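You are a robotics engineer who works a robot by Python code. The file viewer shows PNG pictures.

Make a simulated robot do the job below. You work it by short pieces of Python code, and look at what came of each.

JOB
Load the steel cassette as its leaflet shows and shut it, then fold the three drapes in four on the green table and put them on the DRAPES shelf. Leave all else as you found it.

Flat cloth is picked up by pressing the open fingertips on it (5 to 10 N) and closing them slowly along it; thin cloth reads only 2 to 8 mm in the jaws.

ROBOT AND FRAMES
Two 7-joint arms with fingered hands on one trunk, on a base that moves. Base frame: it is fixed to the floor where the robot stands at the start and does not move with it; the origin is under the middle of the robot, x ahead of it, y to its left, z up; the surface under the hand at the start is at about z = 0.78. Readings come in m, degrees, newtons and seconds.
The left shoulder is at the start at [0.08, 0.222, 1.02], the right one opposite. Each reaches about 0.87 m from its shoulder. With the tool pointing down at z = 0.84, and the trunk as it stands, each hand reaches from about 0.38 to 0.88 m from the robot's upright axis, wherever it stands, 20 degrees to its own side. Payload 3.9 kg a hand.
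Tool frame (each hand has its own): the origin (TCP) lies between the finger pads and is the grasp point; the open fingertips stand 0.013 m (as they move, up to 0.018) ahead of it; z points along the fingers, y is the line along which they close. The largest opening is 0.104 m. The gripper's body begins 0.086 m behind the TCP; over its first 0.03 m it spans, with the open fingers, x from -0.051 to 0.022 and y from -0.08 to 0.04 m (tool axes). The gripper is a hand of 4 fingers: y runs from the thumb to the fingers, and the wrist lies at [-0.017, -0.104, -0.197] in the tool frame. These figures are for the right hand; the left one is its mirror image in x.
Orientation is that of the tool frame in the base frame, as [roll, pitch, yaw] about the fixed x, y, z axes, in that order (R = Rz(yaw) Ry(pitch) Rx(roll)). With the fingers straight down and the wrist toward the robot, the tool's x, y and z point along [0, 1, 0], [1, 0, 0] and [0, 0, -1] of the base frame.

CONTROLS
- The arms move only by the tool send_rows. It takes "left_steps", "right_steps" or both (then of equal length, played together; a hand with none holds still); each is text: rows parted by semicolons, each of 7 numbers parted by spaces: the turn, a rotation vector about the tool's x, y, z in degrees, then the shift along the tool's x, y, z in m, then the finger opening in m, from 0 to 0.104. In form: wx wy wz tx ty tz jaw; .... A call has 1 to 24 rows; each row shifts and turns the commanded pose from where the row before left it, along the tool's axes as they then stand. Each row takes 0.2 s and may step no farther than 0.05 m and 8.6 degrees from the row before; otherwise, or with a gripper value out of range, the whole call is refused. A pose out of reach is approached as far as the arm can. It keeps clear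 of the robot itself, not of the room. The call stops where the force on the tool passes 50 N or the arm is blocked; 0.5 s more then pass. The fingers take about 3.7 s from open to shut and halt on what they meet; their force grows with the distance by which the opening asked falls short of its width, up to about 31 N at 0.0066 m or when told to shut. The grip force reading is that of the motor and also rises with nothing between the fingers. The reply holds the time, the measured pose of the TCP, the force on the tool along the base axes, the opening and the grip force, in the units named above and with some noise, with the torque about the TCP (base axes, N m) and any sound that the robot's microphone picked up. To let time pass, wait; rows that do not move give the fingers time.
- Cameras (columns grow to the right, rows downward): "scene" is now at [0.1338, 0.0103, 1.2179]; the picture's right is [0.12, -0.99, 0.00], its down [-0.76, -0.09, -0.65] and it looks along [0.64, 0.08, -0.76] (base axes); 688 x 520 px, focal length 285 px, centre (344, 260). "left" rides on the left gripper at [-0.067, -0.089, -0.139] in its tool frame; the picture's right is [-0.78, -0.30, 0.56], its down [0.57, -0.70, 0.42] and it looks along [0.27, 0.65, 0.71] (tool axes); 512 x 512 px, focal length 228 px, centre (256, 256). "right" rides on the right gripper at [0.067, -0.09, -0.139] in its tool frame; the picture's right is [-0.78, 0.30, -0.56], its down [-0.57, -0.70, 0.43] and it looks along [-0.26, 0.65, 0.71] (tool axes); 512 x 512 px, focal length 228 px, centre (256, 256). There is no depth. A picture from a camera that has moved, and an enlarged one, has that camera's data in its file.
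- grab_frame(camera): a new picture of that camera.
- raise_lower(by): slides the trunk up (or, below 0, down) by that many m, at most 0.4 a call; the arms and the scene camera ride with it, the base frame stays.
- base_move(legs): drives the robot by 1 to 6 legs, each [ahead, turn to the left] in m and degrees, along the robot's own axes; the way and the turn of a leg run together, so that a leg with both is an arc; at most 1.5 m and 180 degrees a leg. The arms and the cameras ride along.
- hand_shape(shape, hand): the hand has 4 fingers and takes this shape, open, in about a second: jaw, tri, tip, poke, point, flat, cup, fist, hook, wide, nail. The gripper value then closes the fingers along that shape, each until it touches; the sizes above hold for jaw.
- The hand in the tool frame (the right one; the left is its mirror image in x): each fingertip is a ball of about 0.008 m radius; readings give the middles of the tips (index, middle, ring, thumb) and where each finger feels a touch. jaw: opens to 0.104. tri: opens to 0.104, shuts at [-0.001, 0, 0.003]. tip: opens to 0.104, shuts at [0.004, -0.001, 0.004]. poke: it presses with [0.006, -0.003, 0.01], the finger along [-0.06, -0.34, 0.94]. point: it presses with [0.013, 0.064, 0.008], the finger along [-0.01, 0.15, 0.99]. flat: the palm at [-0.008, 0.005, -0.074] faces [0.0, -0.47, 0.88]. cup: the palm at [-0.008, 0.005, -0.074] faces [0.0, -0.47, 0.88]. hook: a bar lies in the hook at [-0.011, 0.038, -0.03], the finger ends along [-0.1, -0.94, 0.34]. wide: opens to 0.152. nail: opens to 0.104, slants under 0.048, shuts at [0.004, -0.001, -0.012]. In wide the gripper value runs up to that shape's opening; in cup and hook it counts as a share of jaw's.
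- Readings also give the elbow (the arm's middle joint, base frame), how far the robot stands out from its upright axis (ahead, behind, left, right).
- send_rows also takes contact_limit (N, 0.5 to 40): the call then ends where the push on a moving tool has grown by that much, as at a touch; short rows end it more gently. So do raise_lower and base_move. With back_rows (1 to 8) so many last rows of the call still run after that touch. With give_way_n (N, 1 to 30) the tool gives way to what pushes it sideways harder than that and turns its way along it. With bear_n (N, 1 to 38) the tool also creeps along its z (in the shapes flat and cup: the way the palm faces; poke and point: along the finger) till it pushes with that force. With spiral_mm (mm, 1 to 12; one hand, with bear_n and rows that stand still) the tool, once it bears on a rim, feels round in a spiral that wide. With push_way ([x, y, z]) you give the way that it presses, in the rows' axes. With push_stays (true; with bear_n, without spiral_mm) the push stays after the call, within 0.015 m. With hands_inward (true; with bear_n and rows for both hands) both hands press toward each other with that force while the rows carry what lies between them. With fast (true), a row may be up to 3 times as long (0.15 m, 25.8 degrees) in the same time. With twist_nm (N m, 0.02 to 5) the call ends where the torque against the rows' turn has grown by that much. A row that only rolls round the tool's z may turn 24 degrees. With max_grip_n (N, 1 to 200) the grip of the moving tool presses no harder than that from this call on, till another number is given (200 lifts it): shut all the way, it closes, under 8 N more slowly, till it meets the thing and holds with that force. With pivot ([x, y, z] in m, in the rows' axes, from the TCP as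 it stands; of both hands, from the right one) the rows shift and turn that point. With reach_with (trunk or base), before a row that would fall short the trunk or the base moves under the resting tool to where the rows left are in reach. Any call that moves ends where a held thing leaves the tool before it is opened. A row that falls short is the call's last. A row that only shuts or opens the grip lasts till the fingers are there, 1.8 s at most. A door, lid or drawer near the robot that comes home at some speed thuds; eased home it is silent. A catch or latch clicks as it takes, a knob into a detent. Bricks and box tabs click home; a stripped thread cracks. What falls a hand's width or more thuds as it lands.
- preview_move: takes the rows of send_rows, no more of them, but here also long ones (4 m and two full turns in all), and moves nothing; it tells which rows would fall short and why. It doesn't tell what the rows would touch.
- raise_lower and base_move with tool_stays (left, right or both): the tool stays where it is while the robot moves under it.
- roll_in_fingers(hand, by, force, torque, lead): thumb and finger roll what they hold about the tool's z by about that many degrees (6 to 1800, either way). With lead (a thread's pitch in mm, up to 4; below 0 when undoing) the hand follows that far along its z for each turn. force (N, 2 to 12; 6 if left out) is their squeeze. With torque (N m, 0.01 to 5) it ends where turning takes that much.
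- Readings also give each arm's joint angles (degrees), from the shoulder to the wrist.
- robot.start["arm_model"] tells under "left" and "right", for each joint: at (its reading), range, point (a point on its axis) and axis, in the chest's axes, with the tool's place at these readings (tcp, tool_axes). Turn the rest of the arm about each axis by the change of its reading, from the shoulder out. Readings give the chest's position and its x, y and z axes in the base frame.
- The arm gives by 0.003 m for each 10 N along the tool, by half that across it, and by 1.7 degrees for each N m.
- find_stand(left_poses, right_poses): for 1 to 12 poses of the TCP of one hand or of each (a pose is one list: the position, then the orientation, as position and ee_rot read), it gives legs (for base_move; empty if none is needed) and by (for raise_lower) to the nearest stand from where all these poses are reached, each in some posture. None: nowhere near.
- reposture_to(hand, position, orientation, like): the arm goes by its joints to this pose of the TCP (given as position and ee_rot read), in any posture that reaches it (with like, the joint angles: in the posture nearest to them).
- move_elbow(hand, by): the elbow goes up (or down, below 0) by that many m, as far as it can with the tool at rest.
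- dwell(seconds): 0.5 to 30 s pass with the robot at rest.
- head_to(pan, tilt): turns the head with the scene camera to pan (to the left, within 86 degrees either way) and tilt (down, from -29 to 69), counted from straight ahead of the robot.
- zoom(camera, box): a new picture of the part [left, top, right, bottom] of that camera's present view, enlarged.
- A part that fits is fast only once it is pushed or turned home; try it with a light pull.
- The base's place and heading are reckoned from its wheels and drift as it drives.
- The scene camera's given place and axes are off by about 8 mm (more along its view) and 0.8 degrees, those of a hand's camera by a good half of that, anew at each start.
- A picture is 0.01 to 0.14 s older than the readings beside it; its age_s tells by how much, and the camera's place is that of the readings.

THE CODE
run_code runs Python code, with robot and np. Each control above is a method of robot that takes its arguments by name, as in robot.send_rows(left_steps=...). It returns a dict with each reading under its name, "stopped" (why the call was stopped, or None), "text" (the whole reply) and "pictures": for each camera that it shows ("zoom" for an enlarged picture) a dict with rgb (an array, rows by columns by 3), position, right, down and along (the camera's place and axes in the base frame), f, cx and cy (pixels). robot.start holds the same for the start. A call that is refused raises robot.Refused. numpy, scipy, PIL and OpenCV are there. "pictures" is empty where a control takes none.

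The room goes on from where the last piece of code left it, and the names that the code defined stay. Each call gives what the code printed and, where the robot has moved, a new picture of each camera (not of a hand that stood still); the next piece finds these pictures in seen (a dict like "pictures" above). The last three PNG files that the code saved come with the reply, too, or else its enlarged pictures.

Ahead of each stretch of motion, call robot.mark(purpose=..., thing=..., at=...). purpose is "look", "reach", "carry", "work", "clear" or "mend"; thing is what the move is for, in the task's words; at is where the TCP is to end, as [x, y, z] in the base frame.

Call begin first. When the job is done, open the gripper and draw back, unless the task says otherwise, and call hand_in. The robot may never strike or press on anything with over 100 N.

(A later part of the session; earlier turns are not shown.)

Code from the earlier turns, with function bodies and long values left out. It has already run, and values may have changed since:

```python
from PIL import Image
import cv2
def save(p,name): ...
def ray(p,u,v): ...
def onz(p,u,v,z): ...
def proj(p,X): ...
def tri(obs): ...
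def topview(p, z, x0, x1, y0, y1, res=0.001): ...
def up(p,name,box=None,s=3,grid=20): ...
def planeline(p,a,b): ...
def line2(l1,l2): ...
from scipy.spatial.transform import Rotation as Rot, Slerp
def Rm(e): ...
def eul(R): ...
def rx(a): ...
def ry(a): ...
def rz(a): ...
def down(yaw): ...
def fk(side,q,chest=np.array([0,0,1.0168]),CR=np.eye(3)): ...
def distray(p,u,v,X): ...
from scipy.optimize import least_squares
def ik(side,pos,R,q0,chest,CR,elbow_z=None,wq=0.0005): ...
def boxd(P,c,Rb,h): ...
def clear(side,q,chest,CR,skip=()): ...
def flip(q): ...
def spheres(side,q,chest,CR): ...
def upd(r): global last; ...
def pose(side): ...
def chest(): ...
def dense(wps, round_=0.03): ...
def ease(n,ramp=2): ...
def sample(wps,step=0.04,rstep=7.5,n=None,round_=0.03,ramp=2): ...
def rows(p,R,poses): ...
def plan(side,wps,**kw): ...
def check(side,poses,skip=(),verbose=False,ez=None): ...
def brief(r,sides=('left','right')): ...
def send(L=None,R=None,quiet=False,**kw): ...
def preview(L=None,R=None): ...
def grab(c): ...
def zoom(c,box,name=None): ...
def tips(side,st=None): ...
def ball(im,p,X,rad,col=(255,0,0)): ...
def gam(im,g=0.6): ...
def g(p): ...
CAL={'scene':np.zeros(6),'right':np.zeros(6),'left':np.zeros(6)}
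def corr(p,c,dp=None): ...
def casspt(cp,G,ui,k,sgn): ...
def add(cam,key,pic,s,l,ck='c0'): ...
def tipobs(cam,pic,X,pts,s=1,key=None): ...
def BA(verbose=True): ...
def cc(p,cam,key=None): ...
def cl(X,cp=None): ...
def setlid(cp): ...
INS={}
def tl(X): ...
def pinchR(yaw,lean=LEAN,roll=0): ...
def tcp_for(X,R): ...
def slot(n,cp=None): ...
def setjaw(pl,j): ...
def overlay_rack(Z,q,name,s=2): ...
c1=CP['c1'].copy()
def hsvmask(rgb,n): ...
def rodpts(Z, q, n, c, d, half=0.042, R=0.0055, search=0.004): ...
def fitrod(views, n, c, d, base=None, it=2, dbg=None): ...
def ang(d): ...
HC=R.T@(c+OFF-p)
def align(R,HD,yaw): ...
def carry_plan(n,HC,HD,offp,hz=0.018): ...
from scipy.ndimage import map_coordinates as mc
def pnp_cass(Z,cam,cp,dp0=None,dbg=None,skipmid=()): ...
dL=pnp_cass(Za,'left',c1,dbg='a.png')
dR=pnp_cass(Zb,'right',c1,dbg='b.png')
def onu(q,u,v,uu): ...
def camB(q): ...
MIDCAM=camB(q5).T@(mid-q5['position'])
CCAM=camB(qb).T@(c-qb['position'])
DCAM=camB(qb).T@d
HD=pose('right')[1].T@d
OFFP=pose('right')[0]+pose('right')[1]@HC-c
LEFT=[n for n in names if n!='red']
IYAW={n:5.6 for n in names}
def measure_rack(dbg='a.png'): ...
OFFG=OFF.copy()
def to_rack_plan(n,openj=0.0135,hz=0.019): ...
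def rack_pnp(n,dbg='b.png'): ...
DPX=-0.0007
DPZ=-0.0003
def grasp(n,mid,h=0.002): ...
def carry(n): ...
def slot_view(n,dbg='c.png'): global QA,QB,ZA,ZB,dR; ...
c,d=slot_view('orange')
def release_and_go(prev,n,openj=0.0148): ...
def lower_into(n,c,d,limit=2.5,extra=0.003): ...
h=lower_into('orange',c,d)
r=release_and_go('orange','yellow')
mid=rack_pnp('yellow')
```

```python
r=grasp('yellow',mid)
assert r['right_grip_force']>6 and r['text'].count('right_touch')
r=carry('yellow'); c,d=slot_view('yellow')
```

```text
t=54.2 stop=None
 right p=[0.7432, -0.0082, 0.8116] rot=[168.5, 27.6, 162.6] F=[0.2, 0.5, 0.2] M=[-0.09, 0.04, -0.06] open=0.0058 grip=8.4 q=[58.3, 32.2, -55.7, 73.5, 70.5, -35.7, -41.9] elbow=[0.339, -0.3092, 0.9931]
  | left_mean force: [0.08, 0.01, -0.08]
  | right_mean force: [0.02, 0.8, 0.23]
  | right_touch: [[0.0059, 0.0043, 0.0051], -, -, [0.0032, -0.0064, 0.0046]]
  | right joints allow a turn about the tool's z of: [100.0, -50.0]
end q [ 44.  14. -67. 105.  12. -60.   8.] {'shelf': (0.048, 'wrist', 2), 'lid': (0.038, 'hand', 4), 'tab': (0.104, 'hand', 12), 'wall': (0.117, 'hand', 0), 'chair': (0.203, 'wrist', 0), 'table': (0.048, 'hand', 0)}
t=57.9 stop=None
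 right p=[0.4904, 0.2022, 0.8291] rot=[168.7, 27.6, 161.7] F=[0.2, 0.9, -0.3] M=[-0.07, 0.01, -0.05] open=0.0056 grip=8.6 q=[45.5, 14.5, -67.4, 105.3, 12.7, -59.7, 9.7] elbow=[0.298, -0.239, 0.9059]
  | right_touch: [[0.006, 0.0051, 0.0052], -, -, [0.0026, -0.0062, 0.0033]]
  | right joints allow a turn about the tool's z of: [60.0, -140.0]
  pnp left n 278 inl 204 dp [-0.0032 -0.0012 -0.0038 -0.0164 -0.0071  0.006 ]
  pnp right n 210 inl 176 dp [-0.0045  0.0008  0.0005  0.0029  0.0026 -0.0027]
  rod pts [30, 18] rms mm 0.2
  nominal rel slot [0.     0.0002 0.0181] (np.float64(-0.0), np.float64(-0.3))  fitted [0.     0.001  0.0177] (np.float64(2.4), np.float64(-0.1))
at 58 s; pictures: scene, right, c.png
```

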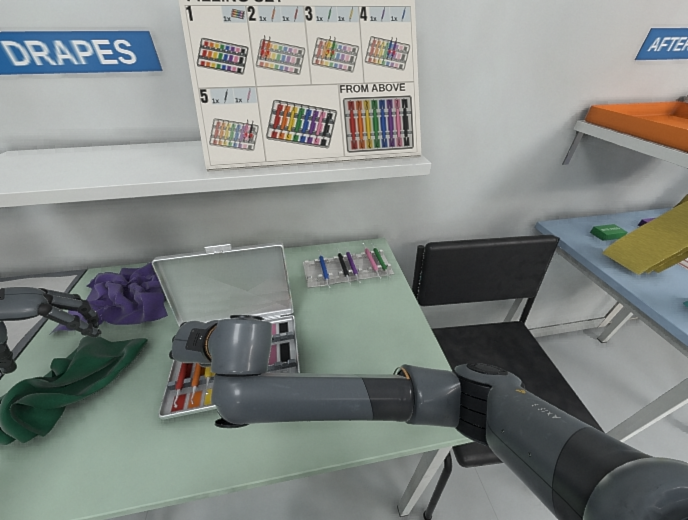

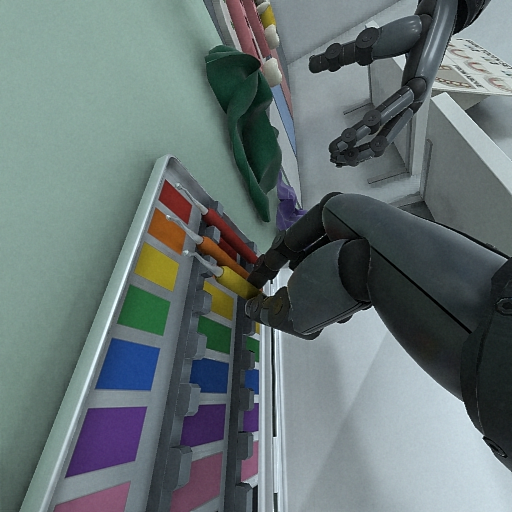

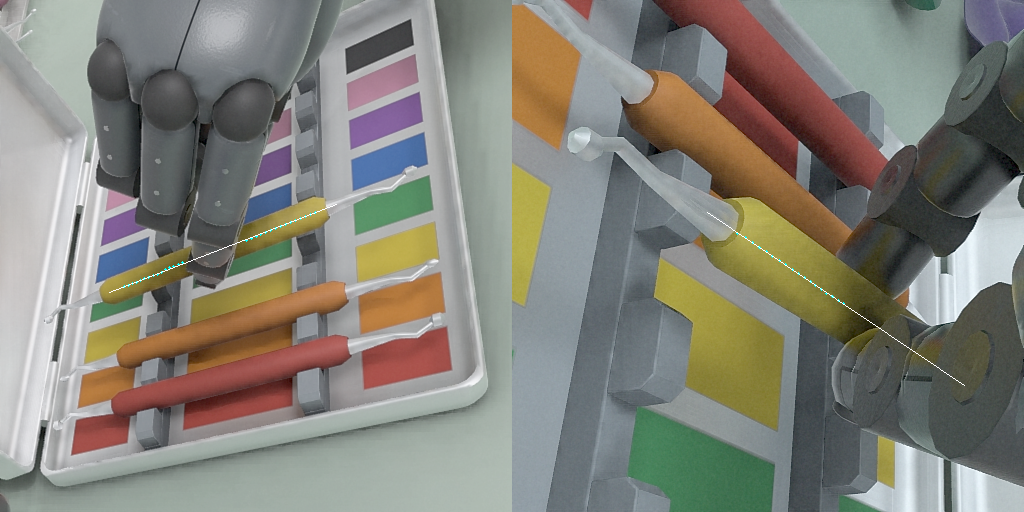

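```python
def axial(n,c,d):
    m=cv2.GaussianBlur(hsvmask(ZA['rgb'],n).astype(np.float32),(0,0),0.6); s=np.arange(-0.06,0.06,0.0002); uv=proj(QA,c+np.outer(s,d))
    pr=mc(m,[uv[:,1]-0.5,uv[:,0]-0.5],order=1)>0.5; a,b=s[pr].min(),s[pr].max(); print('  ends',round(a,4),round(b,4))
    return c+d*((a+b)/2-0.0006) if abs(b-a-0.101)<0.004 else c
nb,e=tri([(QA,328,205),(QB,208,219)]); print((nb-c)@d+0.05,e)
c=axial('yellow',c,d); print(rz(-c1[3])@(c-slot('yellow')))
h=lower_into('yellow',c,d)
assert h<0.0008
HD=Rot.from_rotvec(np.radians(2.3)*pose('right')[1].T@[0,0,1]).apply(HD); DCAM=camB(QB).T@d
measure_rack(None)
r=release_and_go('yellow','green'); mid=rack_pnp('green'); zoom('scene',[355,240,405,278],'a.png'); zoom('scene',[150,300,310,425],'c.png')
```

```text
0.0026643939902839253 [0.0004, 0.0004]
  ends -0.0456 0.054
[0.0036 0.0012 0.0177]
t=59.8 stop=stopped in row 5 (right hand): the force on the tool changed by as much as was asked; the commanded pose now lies on the row's line, as far along as the tool got
 right p=[0.487, 0.2006, 0.8098] rot=[168.1, 27.5, 159.1] F=[0.1, 0.8, 1.2] M=[-0.08, -0.01, -0.07] open=0.0065 grip=8.2 q=[42.8, 13.7, -68.8, 103.9, 7.8, -58.9, 12.5] elbow=[0.2869, -0.238, 0.8949]
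  | right_touch: [[0.0063, 0.0049, 0.0051], -, -, [0.0032, -0.0063, 0.0049]]
  | right joints allow a turn about the tool's z of: [50.0, -140.0]
  | stopped in row 5 (right hand): the force on the tool changed by as much as was asked; the commanded pose now lies on the row's line, as far along as the tool got
  height over nominal seat -0.0016
blue 43 dy mm -4.1 yaw 5.8 y -0.0367
black 39 dy mm -0.1 yaw 5.9 y -0.0914
purple 43 dy mm -0.1 yaw 5.8 y -0.1169
pink 43 dy mm -0.1 yaw 5.9 y -0.1753
green 16 dy mm -0.1 yaw 5.5 y -0.2009
end q [ 53.  46. -42.  69.  92. -45. -69.] {'shelf': (0.048, 'fore', 15), 'lid': (0.068, 'hand', 6), 'tab': (0.101, 'hand', 4), 'wall': (0.105, 'hand', 15), 'chair': (0.07, 'neck', 15), 'table': (0.046, 'elbow', 0)}
t=64.7 stop=None
 right p=[0.7647, -0.2032, 0.8318] rot=[169.0, 28.2, 160.2] F=[0.1, 0.9, -0.1] M=[-0.07, -0.01, -0.08] open=0.0135 grip=0.1 q=[53.7, 47.4, -43.8, 69.9, 93.3, -44.4, -68.3] elbow=[0.309, -0.3831, 1.012]
  | right joints allow a turn about the tool's z of: [20.0, -40.0]
  rack pnp {'green': (33, -0.06), 'blue': (5, 0.01), 'purple': (32, -0.03), 'pink': (29, 0.2)} dp [-0.0007  0.0031 -0.0006  0.      0.     -0.0191] mid rel [ 0.0007 -0.0011  0.0223]
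at 65 s; pictures: scene, right, b.png, a.png, c.png
```

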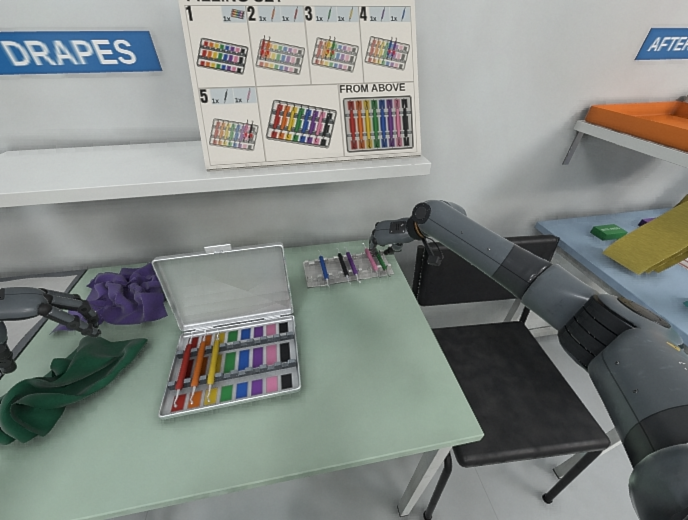

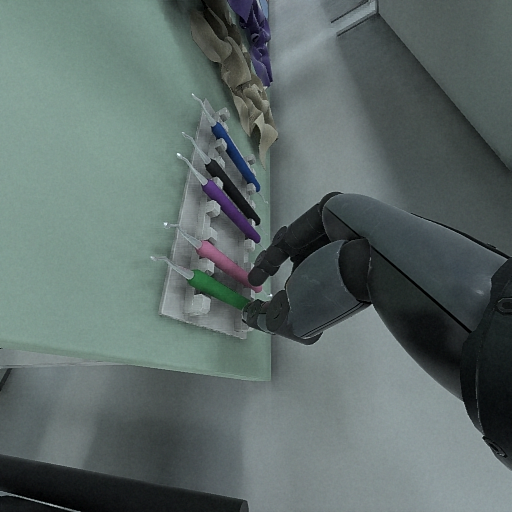

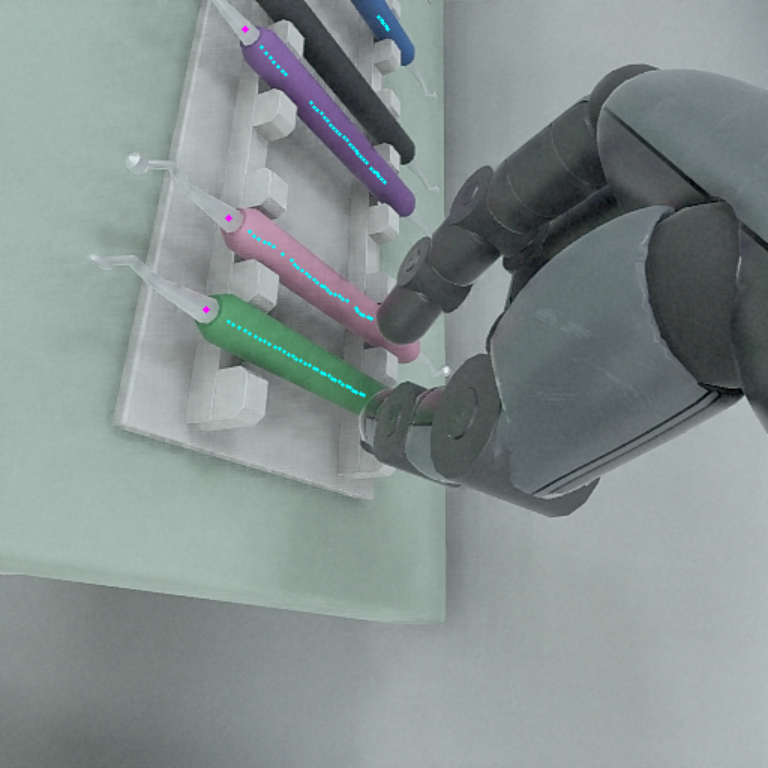

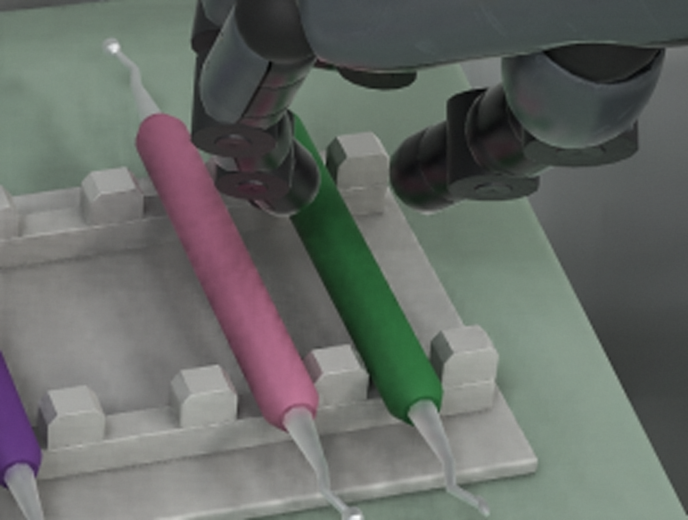

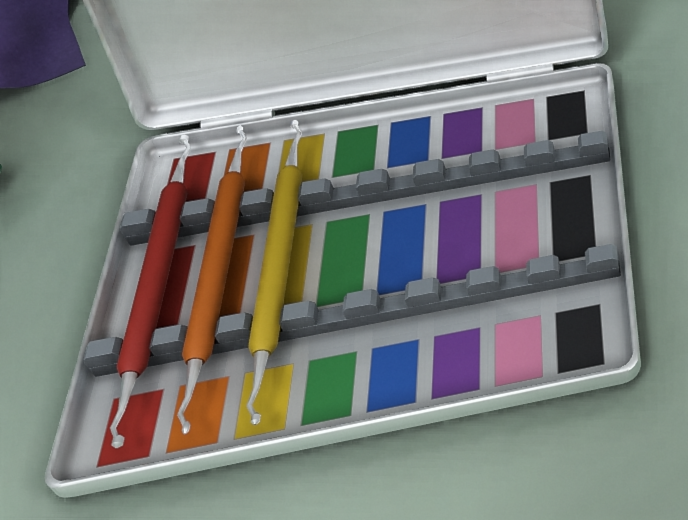

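```python
r=grasp('green',mid)
assert r['right_grip_force']>6 and r['text'].count('right_touch')
r=carry('green'); c,d=slot_view('green'); c=axial('green',c,d); print(rz(-c1[3])@(c-slot('green')))
```

```text
t=67.0 stop=None
 right p=[0.7636, -0.2031, 0.8115] rot=[169.1, 28.2, 160.2] F=[0.1, 0.9, 0.0] M=[-0.08, 0.0, -0.07] open=0.0056 grip=8.0 q=[52.4, 46.0, -43.8, 68.5, 93.1, -43.1, -70.1] elbow=[0.308, -0.379, 1.0041]
  | left_mean force: [0.11, -0.04, -0.05]
  | right_mean force: [0.07, 0.95, 0.14]
  | right_touch: [[0.0062, 0.0041, 0.0056], -, -, [0.0025, -0.0074, 0.0031]]
  | right joints allow a turn about the tool's z of: [20.0, -40.0]
end q [ 42.  17. -65. 109.  11. -62.   8.] {'shelf': (0.045, 'fore', 2), 'lid': (0.072, 'hand', 16), 'tab': (0.105, 'hand', 13), 'wall': (0.107, 'hand', 0), 'chair': (0.063, 'neck', 0), 'table': (0.044, 'elbow', 16)}
t=70.9 stop=None
 right p=[0.4922, 0.1736, 0.8303] rot=[169.1, 27.8, 159.7] F=[0.1, 0.9, -0.3] M=[-0.09, -0.01, -0.07] open=0.0056 grip=7.8 q=[43.3, 18.0, -66.2, 109.6, 11.8, -61.8, 10.1] elbow=[0.2912, -0.259, 0.9022]
  | right_touch: [[0.0058, 0.0031, 0.0058], -, -, [0.0042, -0.0072, 0.0048]]
  | right joints allow a turn about the tool's z of: [60.0, -170.0]
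  pnp left n 294 inl 211 dp [-0.0028 -0.0013 -0.003  -0.0152 -0.0045  0.0069]
  pnp right n 231 inl 195 dp [-0.0044  0.0005 -0.      0.0052  0.0004 -0.0018]
  rod pts [19, 17] rms mm 0.08
  nominal rel slot [-0.0005 -0.0004  0.0195] (np.float64(0.2), np.float64(0.0))  fitted [-0.0005 -0.0002  0.0185] (np.float64(-1.0), np.float64(-0.0))
  ends -0.0472 0.0518
[ 0.0012 -0.0003  0.0185]
at 71 s; pictures: scene, right, c.png
```

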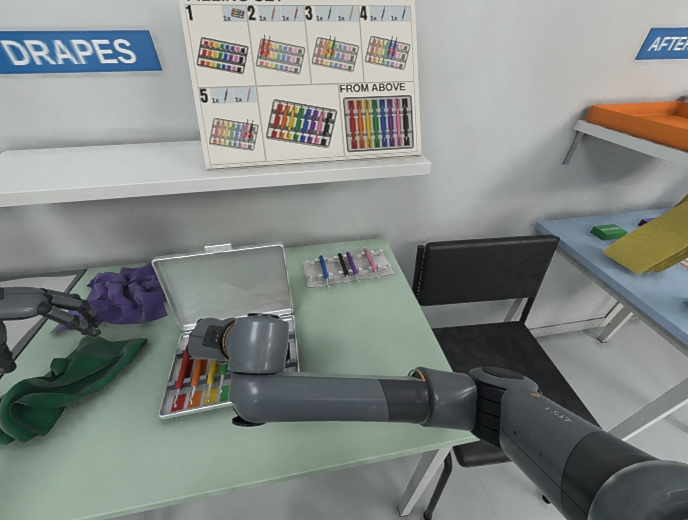

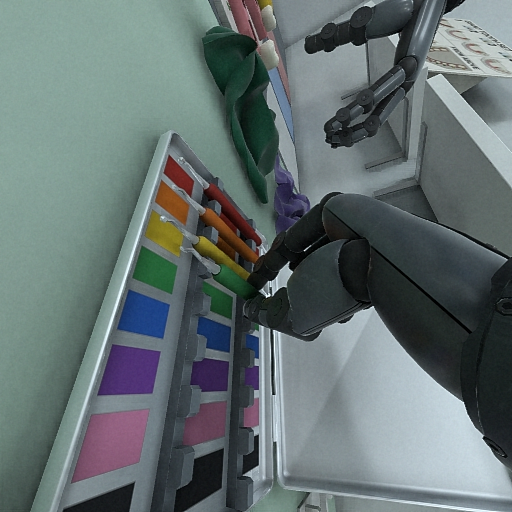

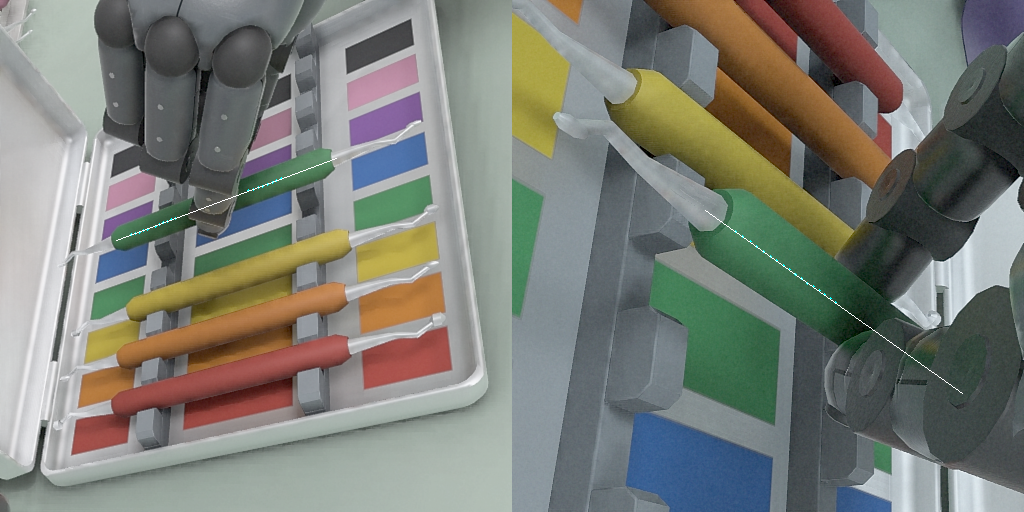

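```python
def axial(n,c,d):
    m=cv2.GaussianBlur(hsvmask(ZA['rgb'],n).astype(np.float32),(0,0),0.6); s=np.arange(-0.06,0.06,0.0002); uv=proj(QA,c+np.outer(s,d))
    pr=mc(m,[uv[:,1]-0.5,uv[:,0]-0.5],order=1)>0.5; a,b=s[pr].min(),s[pr].max(); print('  ends',round(a,4),round(b,4))
    return c+d*((a+b)/2-0.0016) if abs(b-a-0.1)<0.004 else c
c=c-d*0.001
h=lower_into('green',c,d)
assert h<0.0008
measure_rack(None)
r=release_and_go('green','blue'); mid=rack_pnp('blue'); zoom('scene',[150,300,310,425],'a.png')
rel=rz(-IYAW['blue'])@(mid-INS['blue']); assert abs(rel[1])<0.003 and abs(rel[0])<0.005 and 0.014<rel[2]<0.025
r=grasp('blue',mid)
assert r['right_grip_force']>6 and r['text'].count('right_touch')
r=carry('blue'); c,d=slot_view('blue'); c=axial('blue',c,d); print(rz(-c1[3])@(c-slot('blue')))
```

```text
t=72.8 stop=stopped in row 5 (right hand): the force on the tool changed by as much as was asked; the commanded pose now lies on the row's line, as far along as the tool got
 right p=[0.492, 0.1738, 0.8103] rot=[169.0, 28.1, 160.5] F=[0.4, 0.8, 1.1] M=[-0.06, 0.0, -0.06] open=0.0056 grip=8.3 q=[41.7, 18.3, -67.6, 107.9, 10.1, -58.5, 9.7] elbow=[0.285, -0.262, 0.8958]
  | right_touch: [[0.0061, 0.0047, 0.0062], -, -, [0.0032, -0.007, 0.0038]]
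  | right joints allow a turn about the tool's z of: [60.0, -170.0]
  | stopped in row 5 (right hand): the force on the tool changed by as much as was asked; the commanded pose now lies on the row's line, as far along as the tool got
  height over nominal seat -0.0015
blue 43 dy mm 0.1 yaw 5.8 y -0.0366
black 38 dy mm 0.1 yaw 6.0 y -0.0913
purple 43 dy mm 0.1 yaw 5.8 y -0.1167
pink 41 dy mm 4.0 yaw 5.8 y -0.1713
end q [ 57.  35. -52.  77.  69. -38. -41.] {'shelf': (0.056, 'wrist', 12), 'lid': (0.043, 'hand', 7), 'tab': (0.1, 'hand', 3), 'wall': (0.114, 'hand', 12), 'chair': (0.188, 'wrist', 12), 'table': (0.047, 'elbow', 0)}
t=76.7 stop=None
 right p=[0.7483, -0.0383, 0.828] rot=[168.5, 27.7, 160.7] F=[0.1, 1.2, 0.1] M=[-0.11, 0.01, -0.08] open=0.0157 grip=0.1 q=[57.7, 35.8, -53.5, 76.0, 71.0, -37.5, -41.3] elbow=[0.335, -0.327, 0.9972]
  | right joints allow a turn about the tool's z of: [130.0, -50.0]
  rack pnp {'blue': (32, 0.02), 'purple': (4, -0.04)} dp [-0.0007  0.0016 -0.0006  0.      0.     -0.0033] mid rel [0.0016 0.0003 0.018 ]
t=79.1 stop=None
 right p=[0.7471, -0.0387, 0.8117] rot=[168.6, 27.7, 160.7] F=[0.1, 1.0, -0.1] M=[-0.08, 0.0, -0.07] open=0.0067 grip=7.9 q=[56.6, 35.0, -54.0, 75.1, 70.5, -36.2, -42.1] elbow=[0.3328, -0.3249, 0.99]
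  | left_mean force: [0.17, 0.04, -0.24]
  | right_mean force: [0.09, 1.07, 0.08]
  | right_touch: [[0.0053, 0.0055, 0.0045], -, -, [0.0034, -0.0064, 0.0048]]
  | right joints allow a turn about the tool's z of: [110.0, -50.0]
end q [ 40.  22. -64. 114.  12. -61.   7.] {'shelf': (0.048, 'wrist', 2), 'lid': (0.039, 'hand', 6), 'tab': (0.106, 'hand', 12), 'wall': (0.114, 'hand', 0), 'chair': (0.181, 'wrist', 0), 'table': (0.045, 'elbow', 14)}
t=82.7 stop=None
 right p=[0.4943, 0.1463, 0.8287] rot=[168.8, 27.7, 159.3] F=[0.2, 0.8, -0.2] M=[-0.08, 0.02, -0.06] open=0.0065 grip=7.9 q=[40.9, 22.6, -65.0, 113.6, 12.4, -60.7, 8.8] elbow=[0.2831, -0.284, 0.9]
  | right_touch: [[0.0062, 0.0056, 0.0045], -, -, [0.0037, -0.0061, 0.0052]]
  | right joints allow a turn about the tool's z of: [70.0, -220.0]
  pnp left n 292 inl 197 dp [-0.0038 -0.0022 -0.0029 -0.014  -0.0056  0.0089]
  pnp right n 224 inl 181 dp [-0.0041  0.0006  0.0002  0.0066  0.0038 -0.0003]
  rod pts [26, 18] rms mm 0.19
  nominal rel slot [-0.0004  0.0004  0.0175] (np.float64(0.2), np.float64(-0.0))  fitted [-0.0004  0.0014  0.0168] (np.float64(-1.2), np.float64(0.0))
  ends -0.0472 0.0524
[0.0006 0.0014 0.0168]
at 83 s; pictures: scene, right, b.png, a.png, c.png
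```

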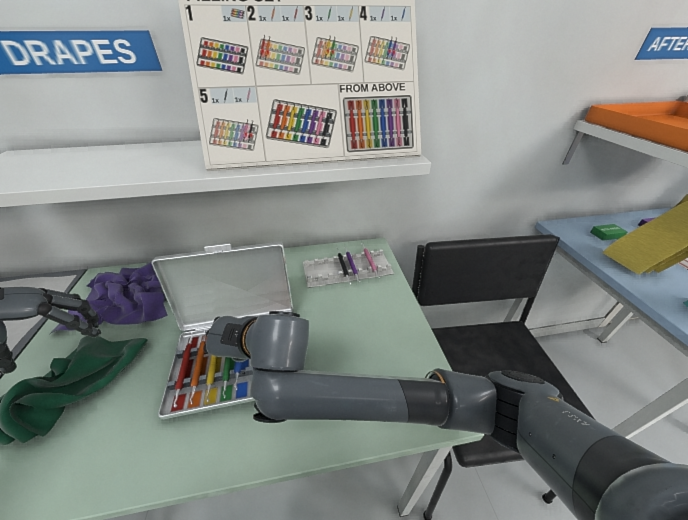

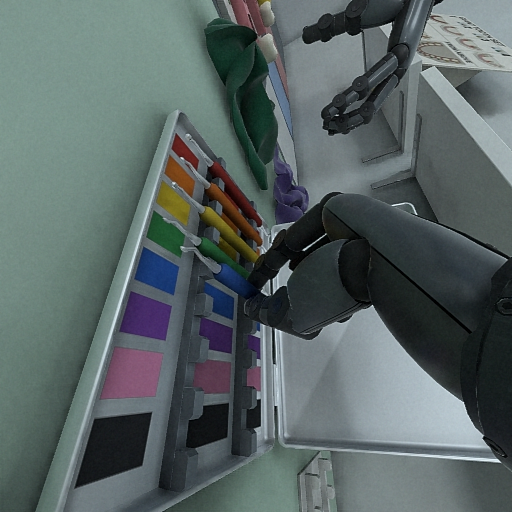

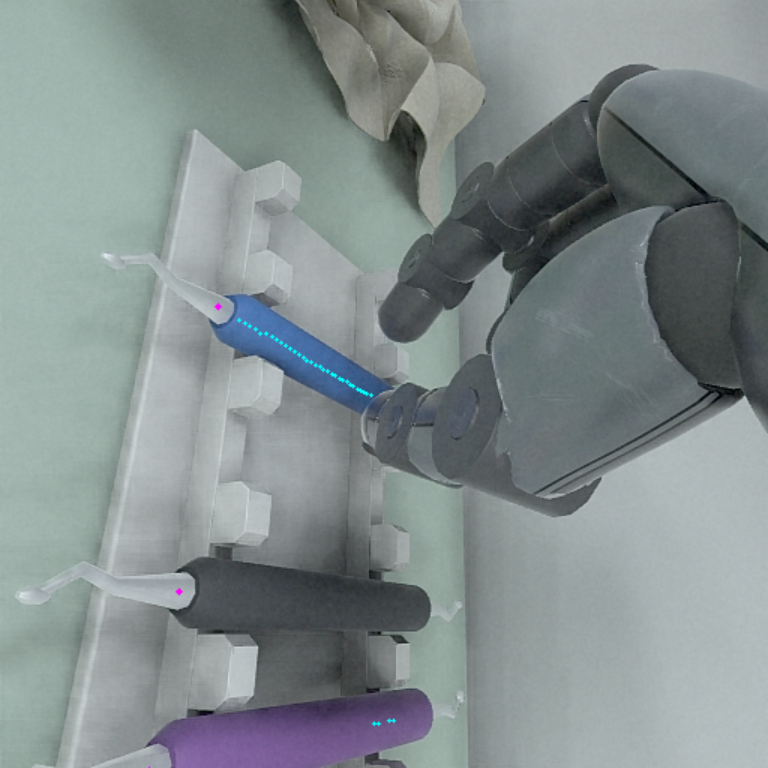

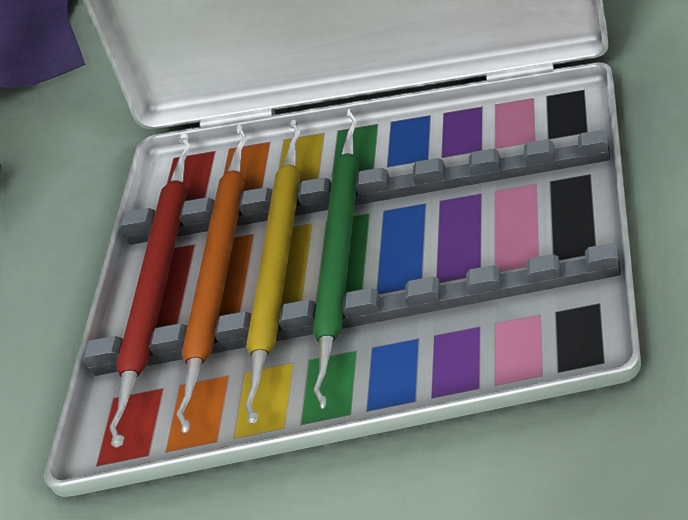

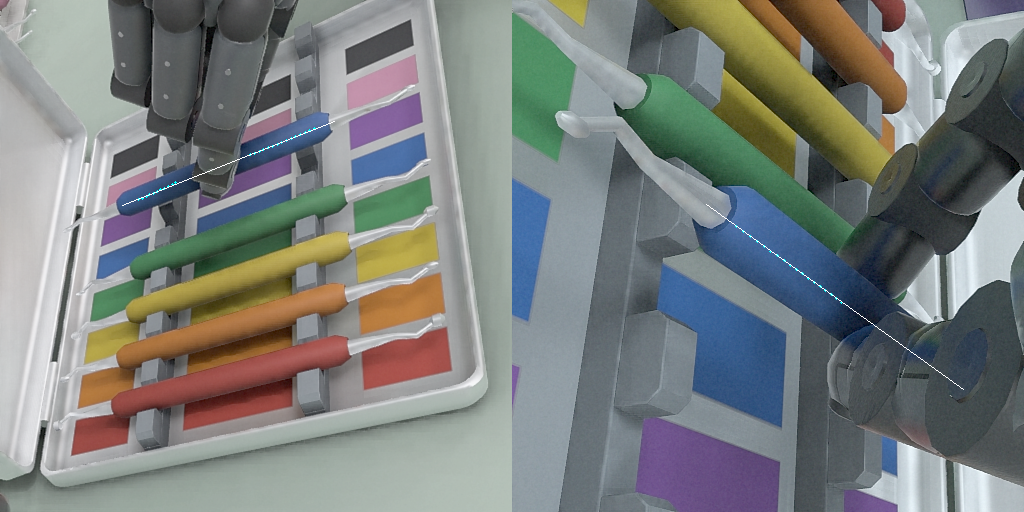

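```python
def cycle(prev,n,c,d):
    h=lower_into(prev,c,d)
    assert h<0.0008
    measure_rack(None)
    r=release_and_go(prev,n); mid=rack_pnp(n); zoom('scene',[150,300,310,425],'a.png')
    rel=rz(-IYAW[n])@(mid-INS[n]); assert abs(rel[1])<0.003 and abs(rel[0])<0.005 and 0.014<rel[2]<0.025
    r=grasp(n,mid)
    assert r['right_grip_force']>6 and r['text'].count('right_touch')
    r=carry(n); c,d=slot_view(n); c=axial(n,c,d); print(rz(-c1[3])@(c-slot(n)))
    return c,d
c,d=cycle('blue','purple',c,d)
```

```text
t=84.5 stop=stopped in row 5 (right hand): the force on the tool changed by as much as was asked; the commanded pose now lies on the row's line, as far along as the tool got
 right p=[0.495, 0.1447, 0.8103] rot=[168.7, 27.7, 160.3] F=[0.2, 0.6, 1.1] M=[-0.09, 0.0, -0.07] open=0.0065 grip=8.5 q=[39.5, 23.2, -65.9, 112.2, 11.7, -57.5, 8.0] elbow=[0.2769, -0.289, 0.8949]
  | right_touch: [[0.0065, 0.0048, 0.0049], -, -, [0.0029, -0.0062, 0.0051]]
  | right joints allow a turn about the tool's z of: [70.0, -220.0]
  | stopped in row 5 (right hand): the force on the tool changed by as much as was asked; the commanded pose now lies on the row's line, as far along as the tool got
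  height over nominal seat -0.0016
black 39 dy mm -0.1 yaw 6.0 y -0.0914
purple 43 dy mm -0.1 yaw 5.8 y -0.1168
pink 43 dy mm -0.1 yaw 5.9 y -0.1714
end q [ 54.  42. -48.  76.  81. -40. -54.] {'shelf': (0.054, 'wrist', 12), 'lid': (0.062, 'hand', 6), 'tab': (0.103, 'hand', 3), 'wall': (0.11, 'hand', 13), 'chair': (0.127, 'wrist', 13), 'table': (0.048, 'elbow', 0)}
t=89.1 stop=None
 right p=[0.7567, -0.1176, 0.8288] rot=[168.2, 27.9, 160.7] F=[0.1, 1.0, -0.3] M=[-0.08, -0.02, -0.08] open=0.0146 grip=0.1 q=[55.5, 43.0, -49.7, 75.2, 83.7, -39.1, -54.9] elbow=[0.3211, -0.3621, 1.0049]
  | right joints allow a turn about the tool's z of: [190.0, -50.0]
  rack pnp {'purple': (32, -0.0), 'pink': (43, -0.0)} dp [-0.0007  0.0016 -0.0004  0.      0.     -0.0068] mid rel [0.0015 0.0006 0.0193]
t=91.3 stop=None
 right p=[0.7554, -0.1189, 0.8119] rot=[168.2, 28.0, 160.6] F=[0.1, 0.7, 0.0] M=[-0.1, 0.0, -0.08] open=0.0068 grip=7.5 q=[54.3, 42.1, -49.9, 74.2, 83.5, -37.9, -56.2] elbow=[0.3191, -0.3591, 0.9981]
  | left_mean force: [0.03, 0.1, -0.22]
  | right_mean force: [0.06, 0.9, 0.14]
  | right_touch: [[0.0063, 0.0045, 0.0051], -, -, [0.0026, -0.0077, 0.0039]]
  | right joints allow a turn about the tool's z of: [190.0, -50.0]
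end q [ 37.  26. -62. 117.  14. -60.   5.] {'shelf': (0.048, 'wrist', 2), 'lid': (0.067, 'hand', 8), 'tab': (0.111, 'hand', 12), 'wall': (0.111, 'hand', 0), 'chair': (0.118, 'wrist', 0), 'table': (0.048, 'hand', 0)}
t=94.8 stop=None
 right p=[0.4978, 0.1192, 0.8276] rot=[168.7, 27.7, 159.3] F=[0.3, 0.6, -0.2] M=[-0.06, 0.03, -0.03] open=0.0068 grip=8.0 q=[39.3, 27.4, -63.6, 117.2, 14.1, -59.3, 7.6] elbow=[0.276, -0.309, 0.902]
  | right_touch: [[0.0056, 0.004, 0.0049], -, -, [0.0036, -0.0067, 0.0044]]
  | right joints allow a turn about the tool's z of: [80.0, -220.0]
  pnp left n 270 inl 183 dp [-0.0023 -0.0011 -0.0035 -0.0169 -0.0044  0.0057]
  pnp right n 184 inl 147 dp [-0.0037  0.0006  0.      0.0074  0.0041 -0.0014]
  rod pts [27, 6] rms mm 0.16
  nominal rel slot [0.001  0.0012 0.0169] (np.float64(0.1), np.float64(-0.0))  fitted [0.001  0.0006 0.0164] (np.float64(3.0), np.float64(-0.3))
  ends -0.0476 0.0514
[0.0013 0.0006 0.0164]
at 95 s; pictures: scene, right, b.png, a.png, c.png
```

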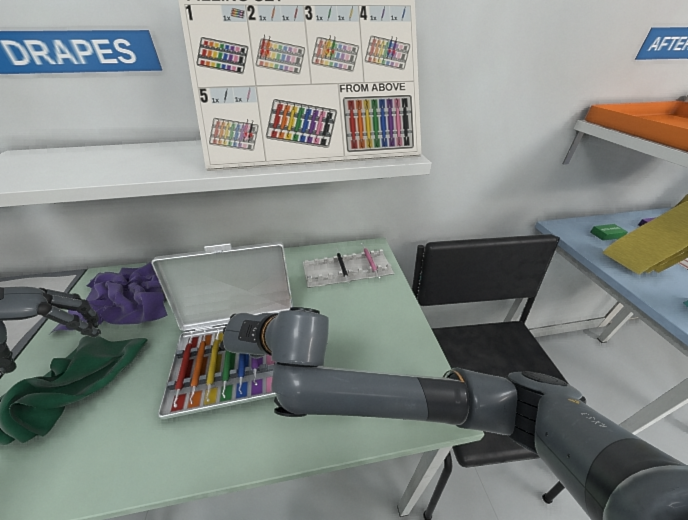

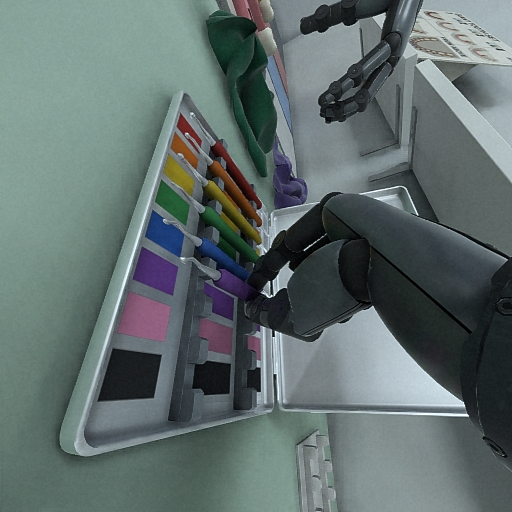

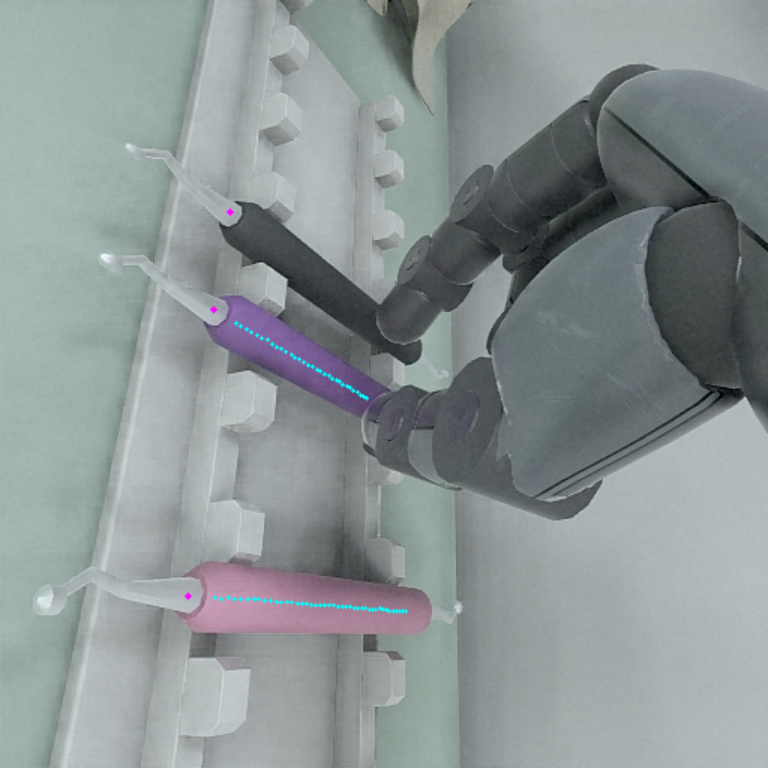

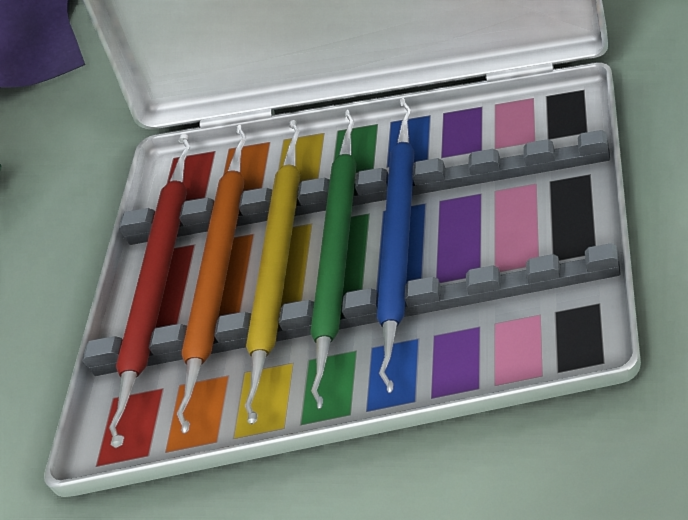

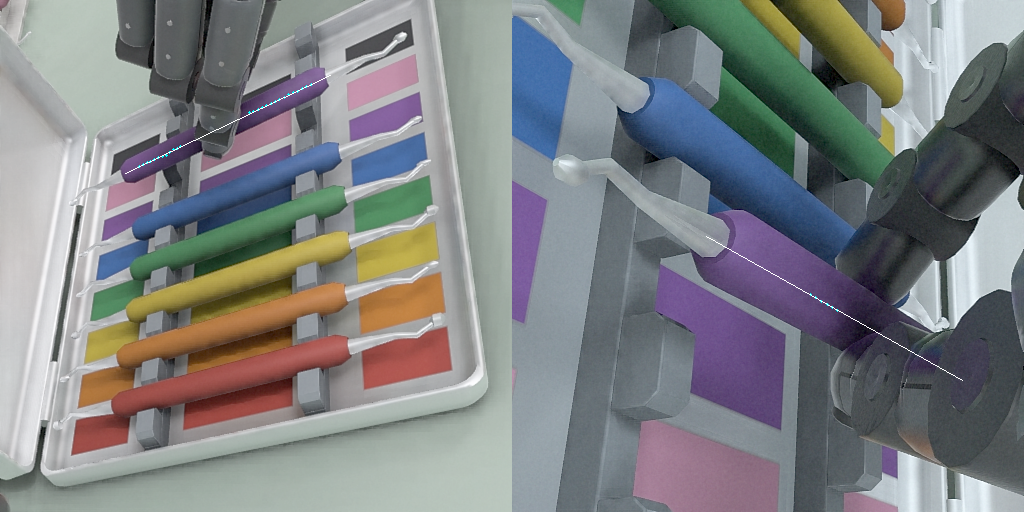

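```python
def slot_view(n,dbg='c.png'):
    global dR,ZA,ZB,QA,QB
    ZA=zoom('left',[255,70,405,220]); ZB=zoom('right',[60,120,380,440])
    dl=pnp_cass(ZA,'left',c1,dL); dR=pnp_cass(ZB,'right',c1,dR)
    ZB2=zoom('right',[170,220,290,340])
    QA=corr(ZA,CAL['left'],dl);QB=corr(ZB2,CAL['right'],dR)
    c0_=QB['position']+camB(QB)@CCAM; d0=camB(QB)@DCAM
    c,d=fitrod([(ZA,QA),(ZB2,QB)],n,c0_,d0,dbg=dbg)
    print('  nominal rel slot',rz(-c1[3])@(c0_-slot(n)),ang(rz(-c1[3])@d0),' fitted',rz(-c1[3])@(c-slot(n)),ang(rz(-c1[3])@d))
    return c,d
c,d=cycle('purple','pink',c,d)
```

```text
t=96.7 stop=stopped in row 5 (right hand): the force on the tool changed by as much as was asked; the commanded pose now lies on the row's line, as far along as the tool got
 right p=[0.4971, 0.1184, 0.8106] rot=[168.2, 28.0, 155.9] F=[0.1, 0.5, 0.9] M=[-0.1, -0.01, -0.07] open=0.007 grip=7.6 q=[36.6, 25.9, -64.9, 115.2, 8.2, -59.1, 10.6] elbow=[0.265, -0.3051, 0.8901]
  | right_touch: [[0.0062, 0.0045, 0.0049], -, -, [0.0027, -0.007, 0.0045]]
  | right joints allow a turn about the tool's z of: [70.0, -230.0]
  | stopped in row 5 (right hand): the force on the tool changed by as much as was asked; the commanded pose now lies on the row's line, as far along as the tool got
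  height over nominal seat -0.0006
black 39 dy mm 2.9 yaw 5.9 y -0.0884
pink 42 dy mm 0.0 yaw 5.8 y -0.1713
end q [ 54.  44. -43.  70.  89. -44. -65.] {'shelf': (0.05, 'fore', 13), 'lid': (0.066, 'hand', 5), 'tab': (0.103, 'hand', 2), 'wall': (0.103, 'hand', 13), 'chair': (0.092, 'neck', 13), 'table': (0.048, 'elbow', 0)}
t=101.3 stop=None
 right p=[0.7669, -0.1715, 0.8292] rot=[168.6, 27.6, 160.8] F=[0.2, 1.1, -0.1] M=[-0.11, 0.01, -0.07] open=0.016 grip=0.1 q=[55.3, 44.8, -45.9, 69.6, 91.7, -43.1, -65.6] elbow=[0.3181, -0.3701, 1.0109]
  | right joints allow a turn about the tool's z of: [190.0, -40.0]
  rack pnp {'pink': (33, 0.0)} dp [-0.0007  0.0017 -0.0003  0.      0.     -0.0088] mid rel [0.0021 0.0011 0.0197]
t=102.8 stop=stopped in row 3 (right hand): the force on the tool changed by as much as was asked; the commanded pose now lies on the row's line, as far along as the tool got
 right p=[0.7644, -0.1729, 0.817] rot=[168.6, 27.7, 160.6] F=[0.2, 0.9, 1.6] M=[-0.07, -0.01, -0.07] open=0.0101 grip=5.3 q=[54.1, 44.4, -45.8, 69.4, 91.4, -42.2, -66.5] elbow=[0.3148, -0.3701, 1.0048]
  | right_touch: [[0.0088, 0.0017, 0.0075], -, -, [0.0047, -0.0061, 0.0068]]
  | right joints allow a turn about the tool's z of: [190.0, -40.0]
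  | stopped in row 3 (right hand): the force on the tool changed by as much as was asked; the commanded pose now lies on the row's line, as far along as the tool got
t=103.2 stop=None
 right p=[0.7642, -0.1733, 0.8173] rot=[168.6, 27.8, 160.7] F=[0.2, 1.4, 2.3] M=[-0.07, 0.0, -0.08] open=0.0074 grip=5.3 q=[54.0, 44.5, -45.7, 69.5, 91.5, -42.3, -66.5] elbow=[0.3148, -0.3701, 1.0048]
  | left_mean force: [0.15, 0.22, -0.05]
  | right_mean force: [-0.18, 1.02, 2.38]
  | right_touch: [[0.0083, 0.0014, 0.0067], -, -, [0.0046, -0.005, 0.0071]]
  | right joints allow a turn about the tool's z of: [190.0, -40.0]
Traceback (most recent call last):
  File "code52", line 12, in <module>
    c,d=cycle('purple','pink',c,d)
        ~~~~~^^^^^^^^^^^^^^^^^^^^^
  File "code51", line 9, in cycle
    assert r['right_grip_force']>6 and r['text'].count('right_touch')
           ^^^^^^^^^^^^^^^^^^^^^^^^^^^^^^^^^^^^^^^^^^^^^^^^^^^^^^^^^^
AssertionError
at 103 s; pictures: scene, right, b.png, a.png
```

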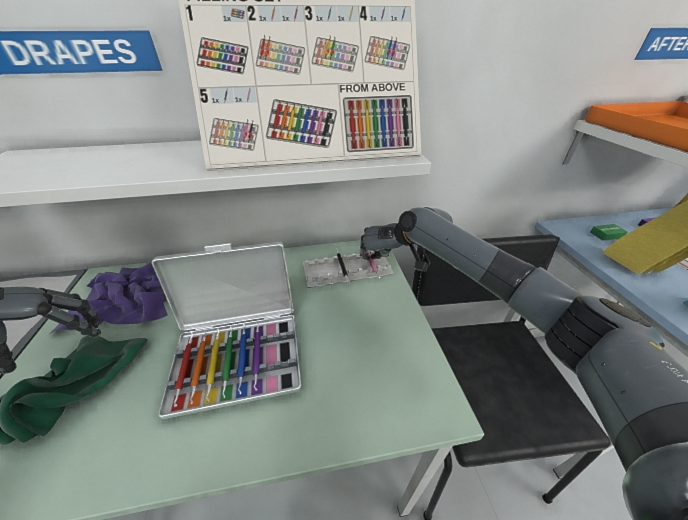

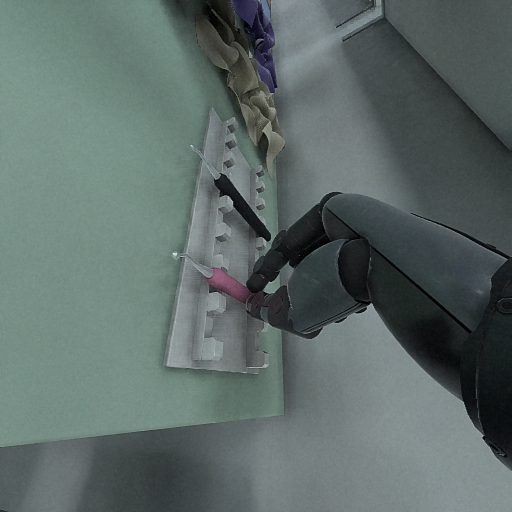

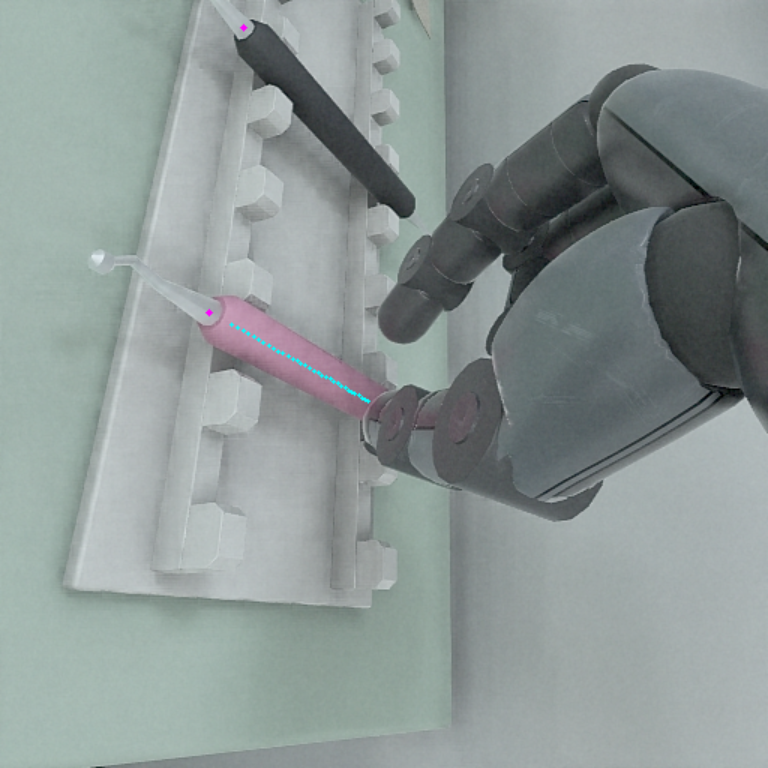

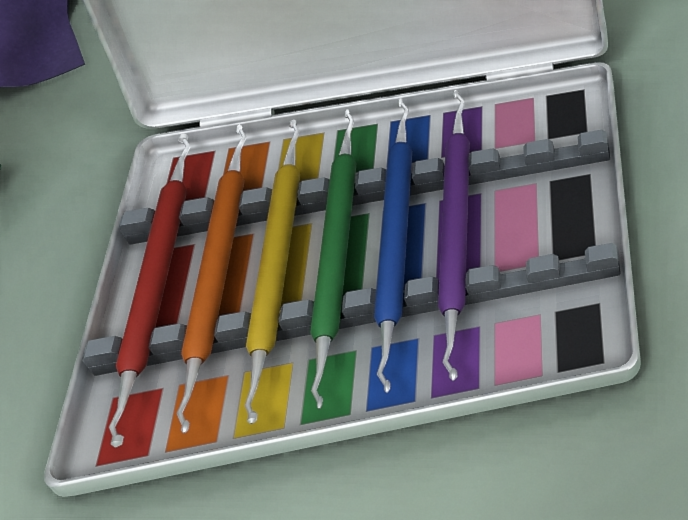

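```python
robot.mark(purpose='mend',thing='pink instrument',at=[0.7642,-0.1733,0.8117])
p,R=pose('right')
send(R=[(p,R,0.018)],quiet=True)
r=send(R=[(np.array([0.7645,-0.1732,0.8117]),R,0.018)],contact_limit=3)
p,R=pose('right')
r=send(R=[(p,R,0.0)],max_grip_n=8)
zoom('right',[200,230,330,360],'a.png')
```

```text
t=104.7 stop=None
 right p=[0.7648, -0.1736, 0.8119] rot=[168.5, 27.7, 160.6] F=[0.1, 1.0, -0.1] M=[-0.1, 0.0, -0.07] open=0.0202 grip=0.1 q=[53.8, 44.1, -45.7, 68.9, 91.5, -42.1, -67.1] elbow=[0.3149, -0.3691, 1.0028]
  | right joints allow a turn about the tool's z of: [190.0, -40.0]
t=106.2 stop=None
 right p=[0.7649, -0.1737, 0.8116] rot=[168.5, 27.7, 160.6] F=[-0.1, 0.5, 0.0] M=[-0.09, -0.02, -0.09] open=0.0086 grip=8.1 q=[53.9, 44.1, -45.7, 68.9, 91.5, -42.1, -67.1] elbow=[0.3149, -0.3691, 1.0028]
  | left_mean force: [0.08, 0.27, -0.04]
  | right_mean force: [0.12, 0.88, -0.02]
  | right_touch: [[0.0065, 0.0052, 0.0055], -, -, [0.0031, -0.0067, 0.0044]]
  | right joints allow a turn about the tool's z of: [190.0, -40.0]
at 106 s; pictures: scene, right, a.png
```

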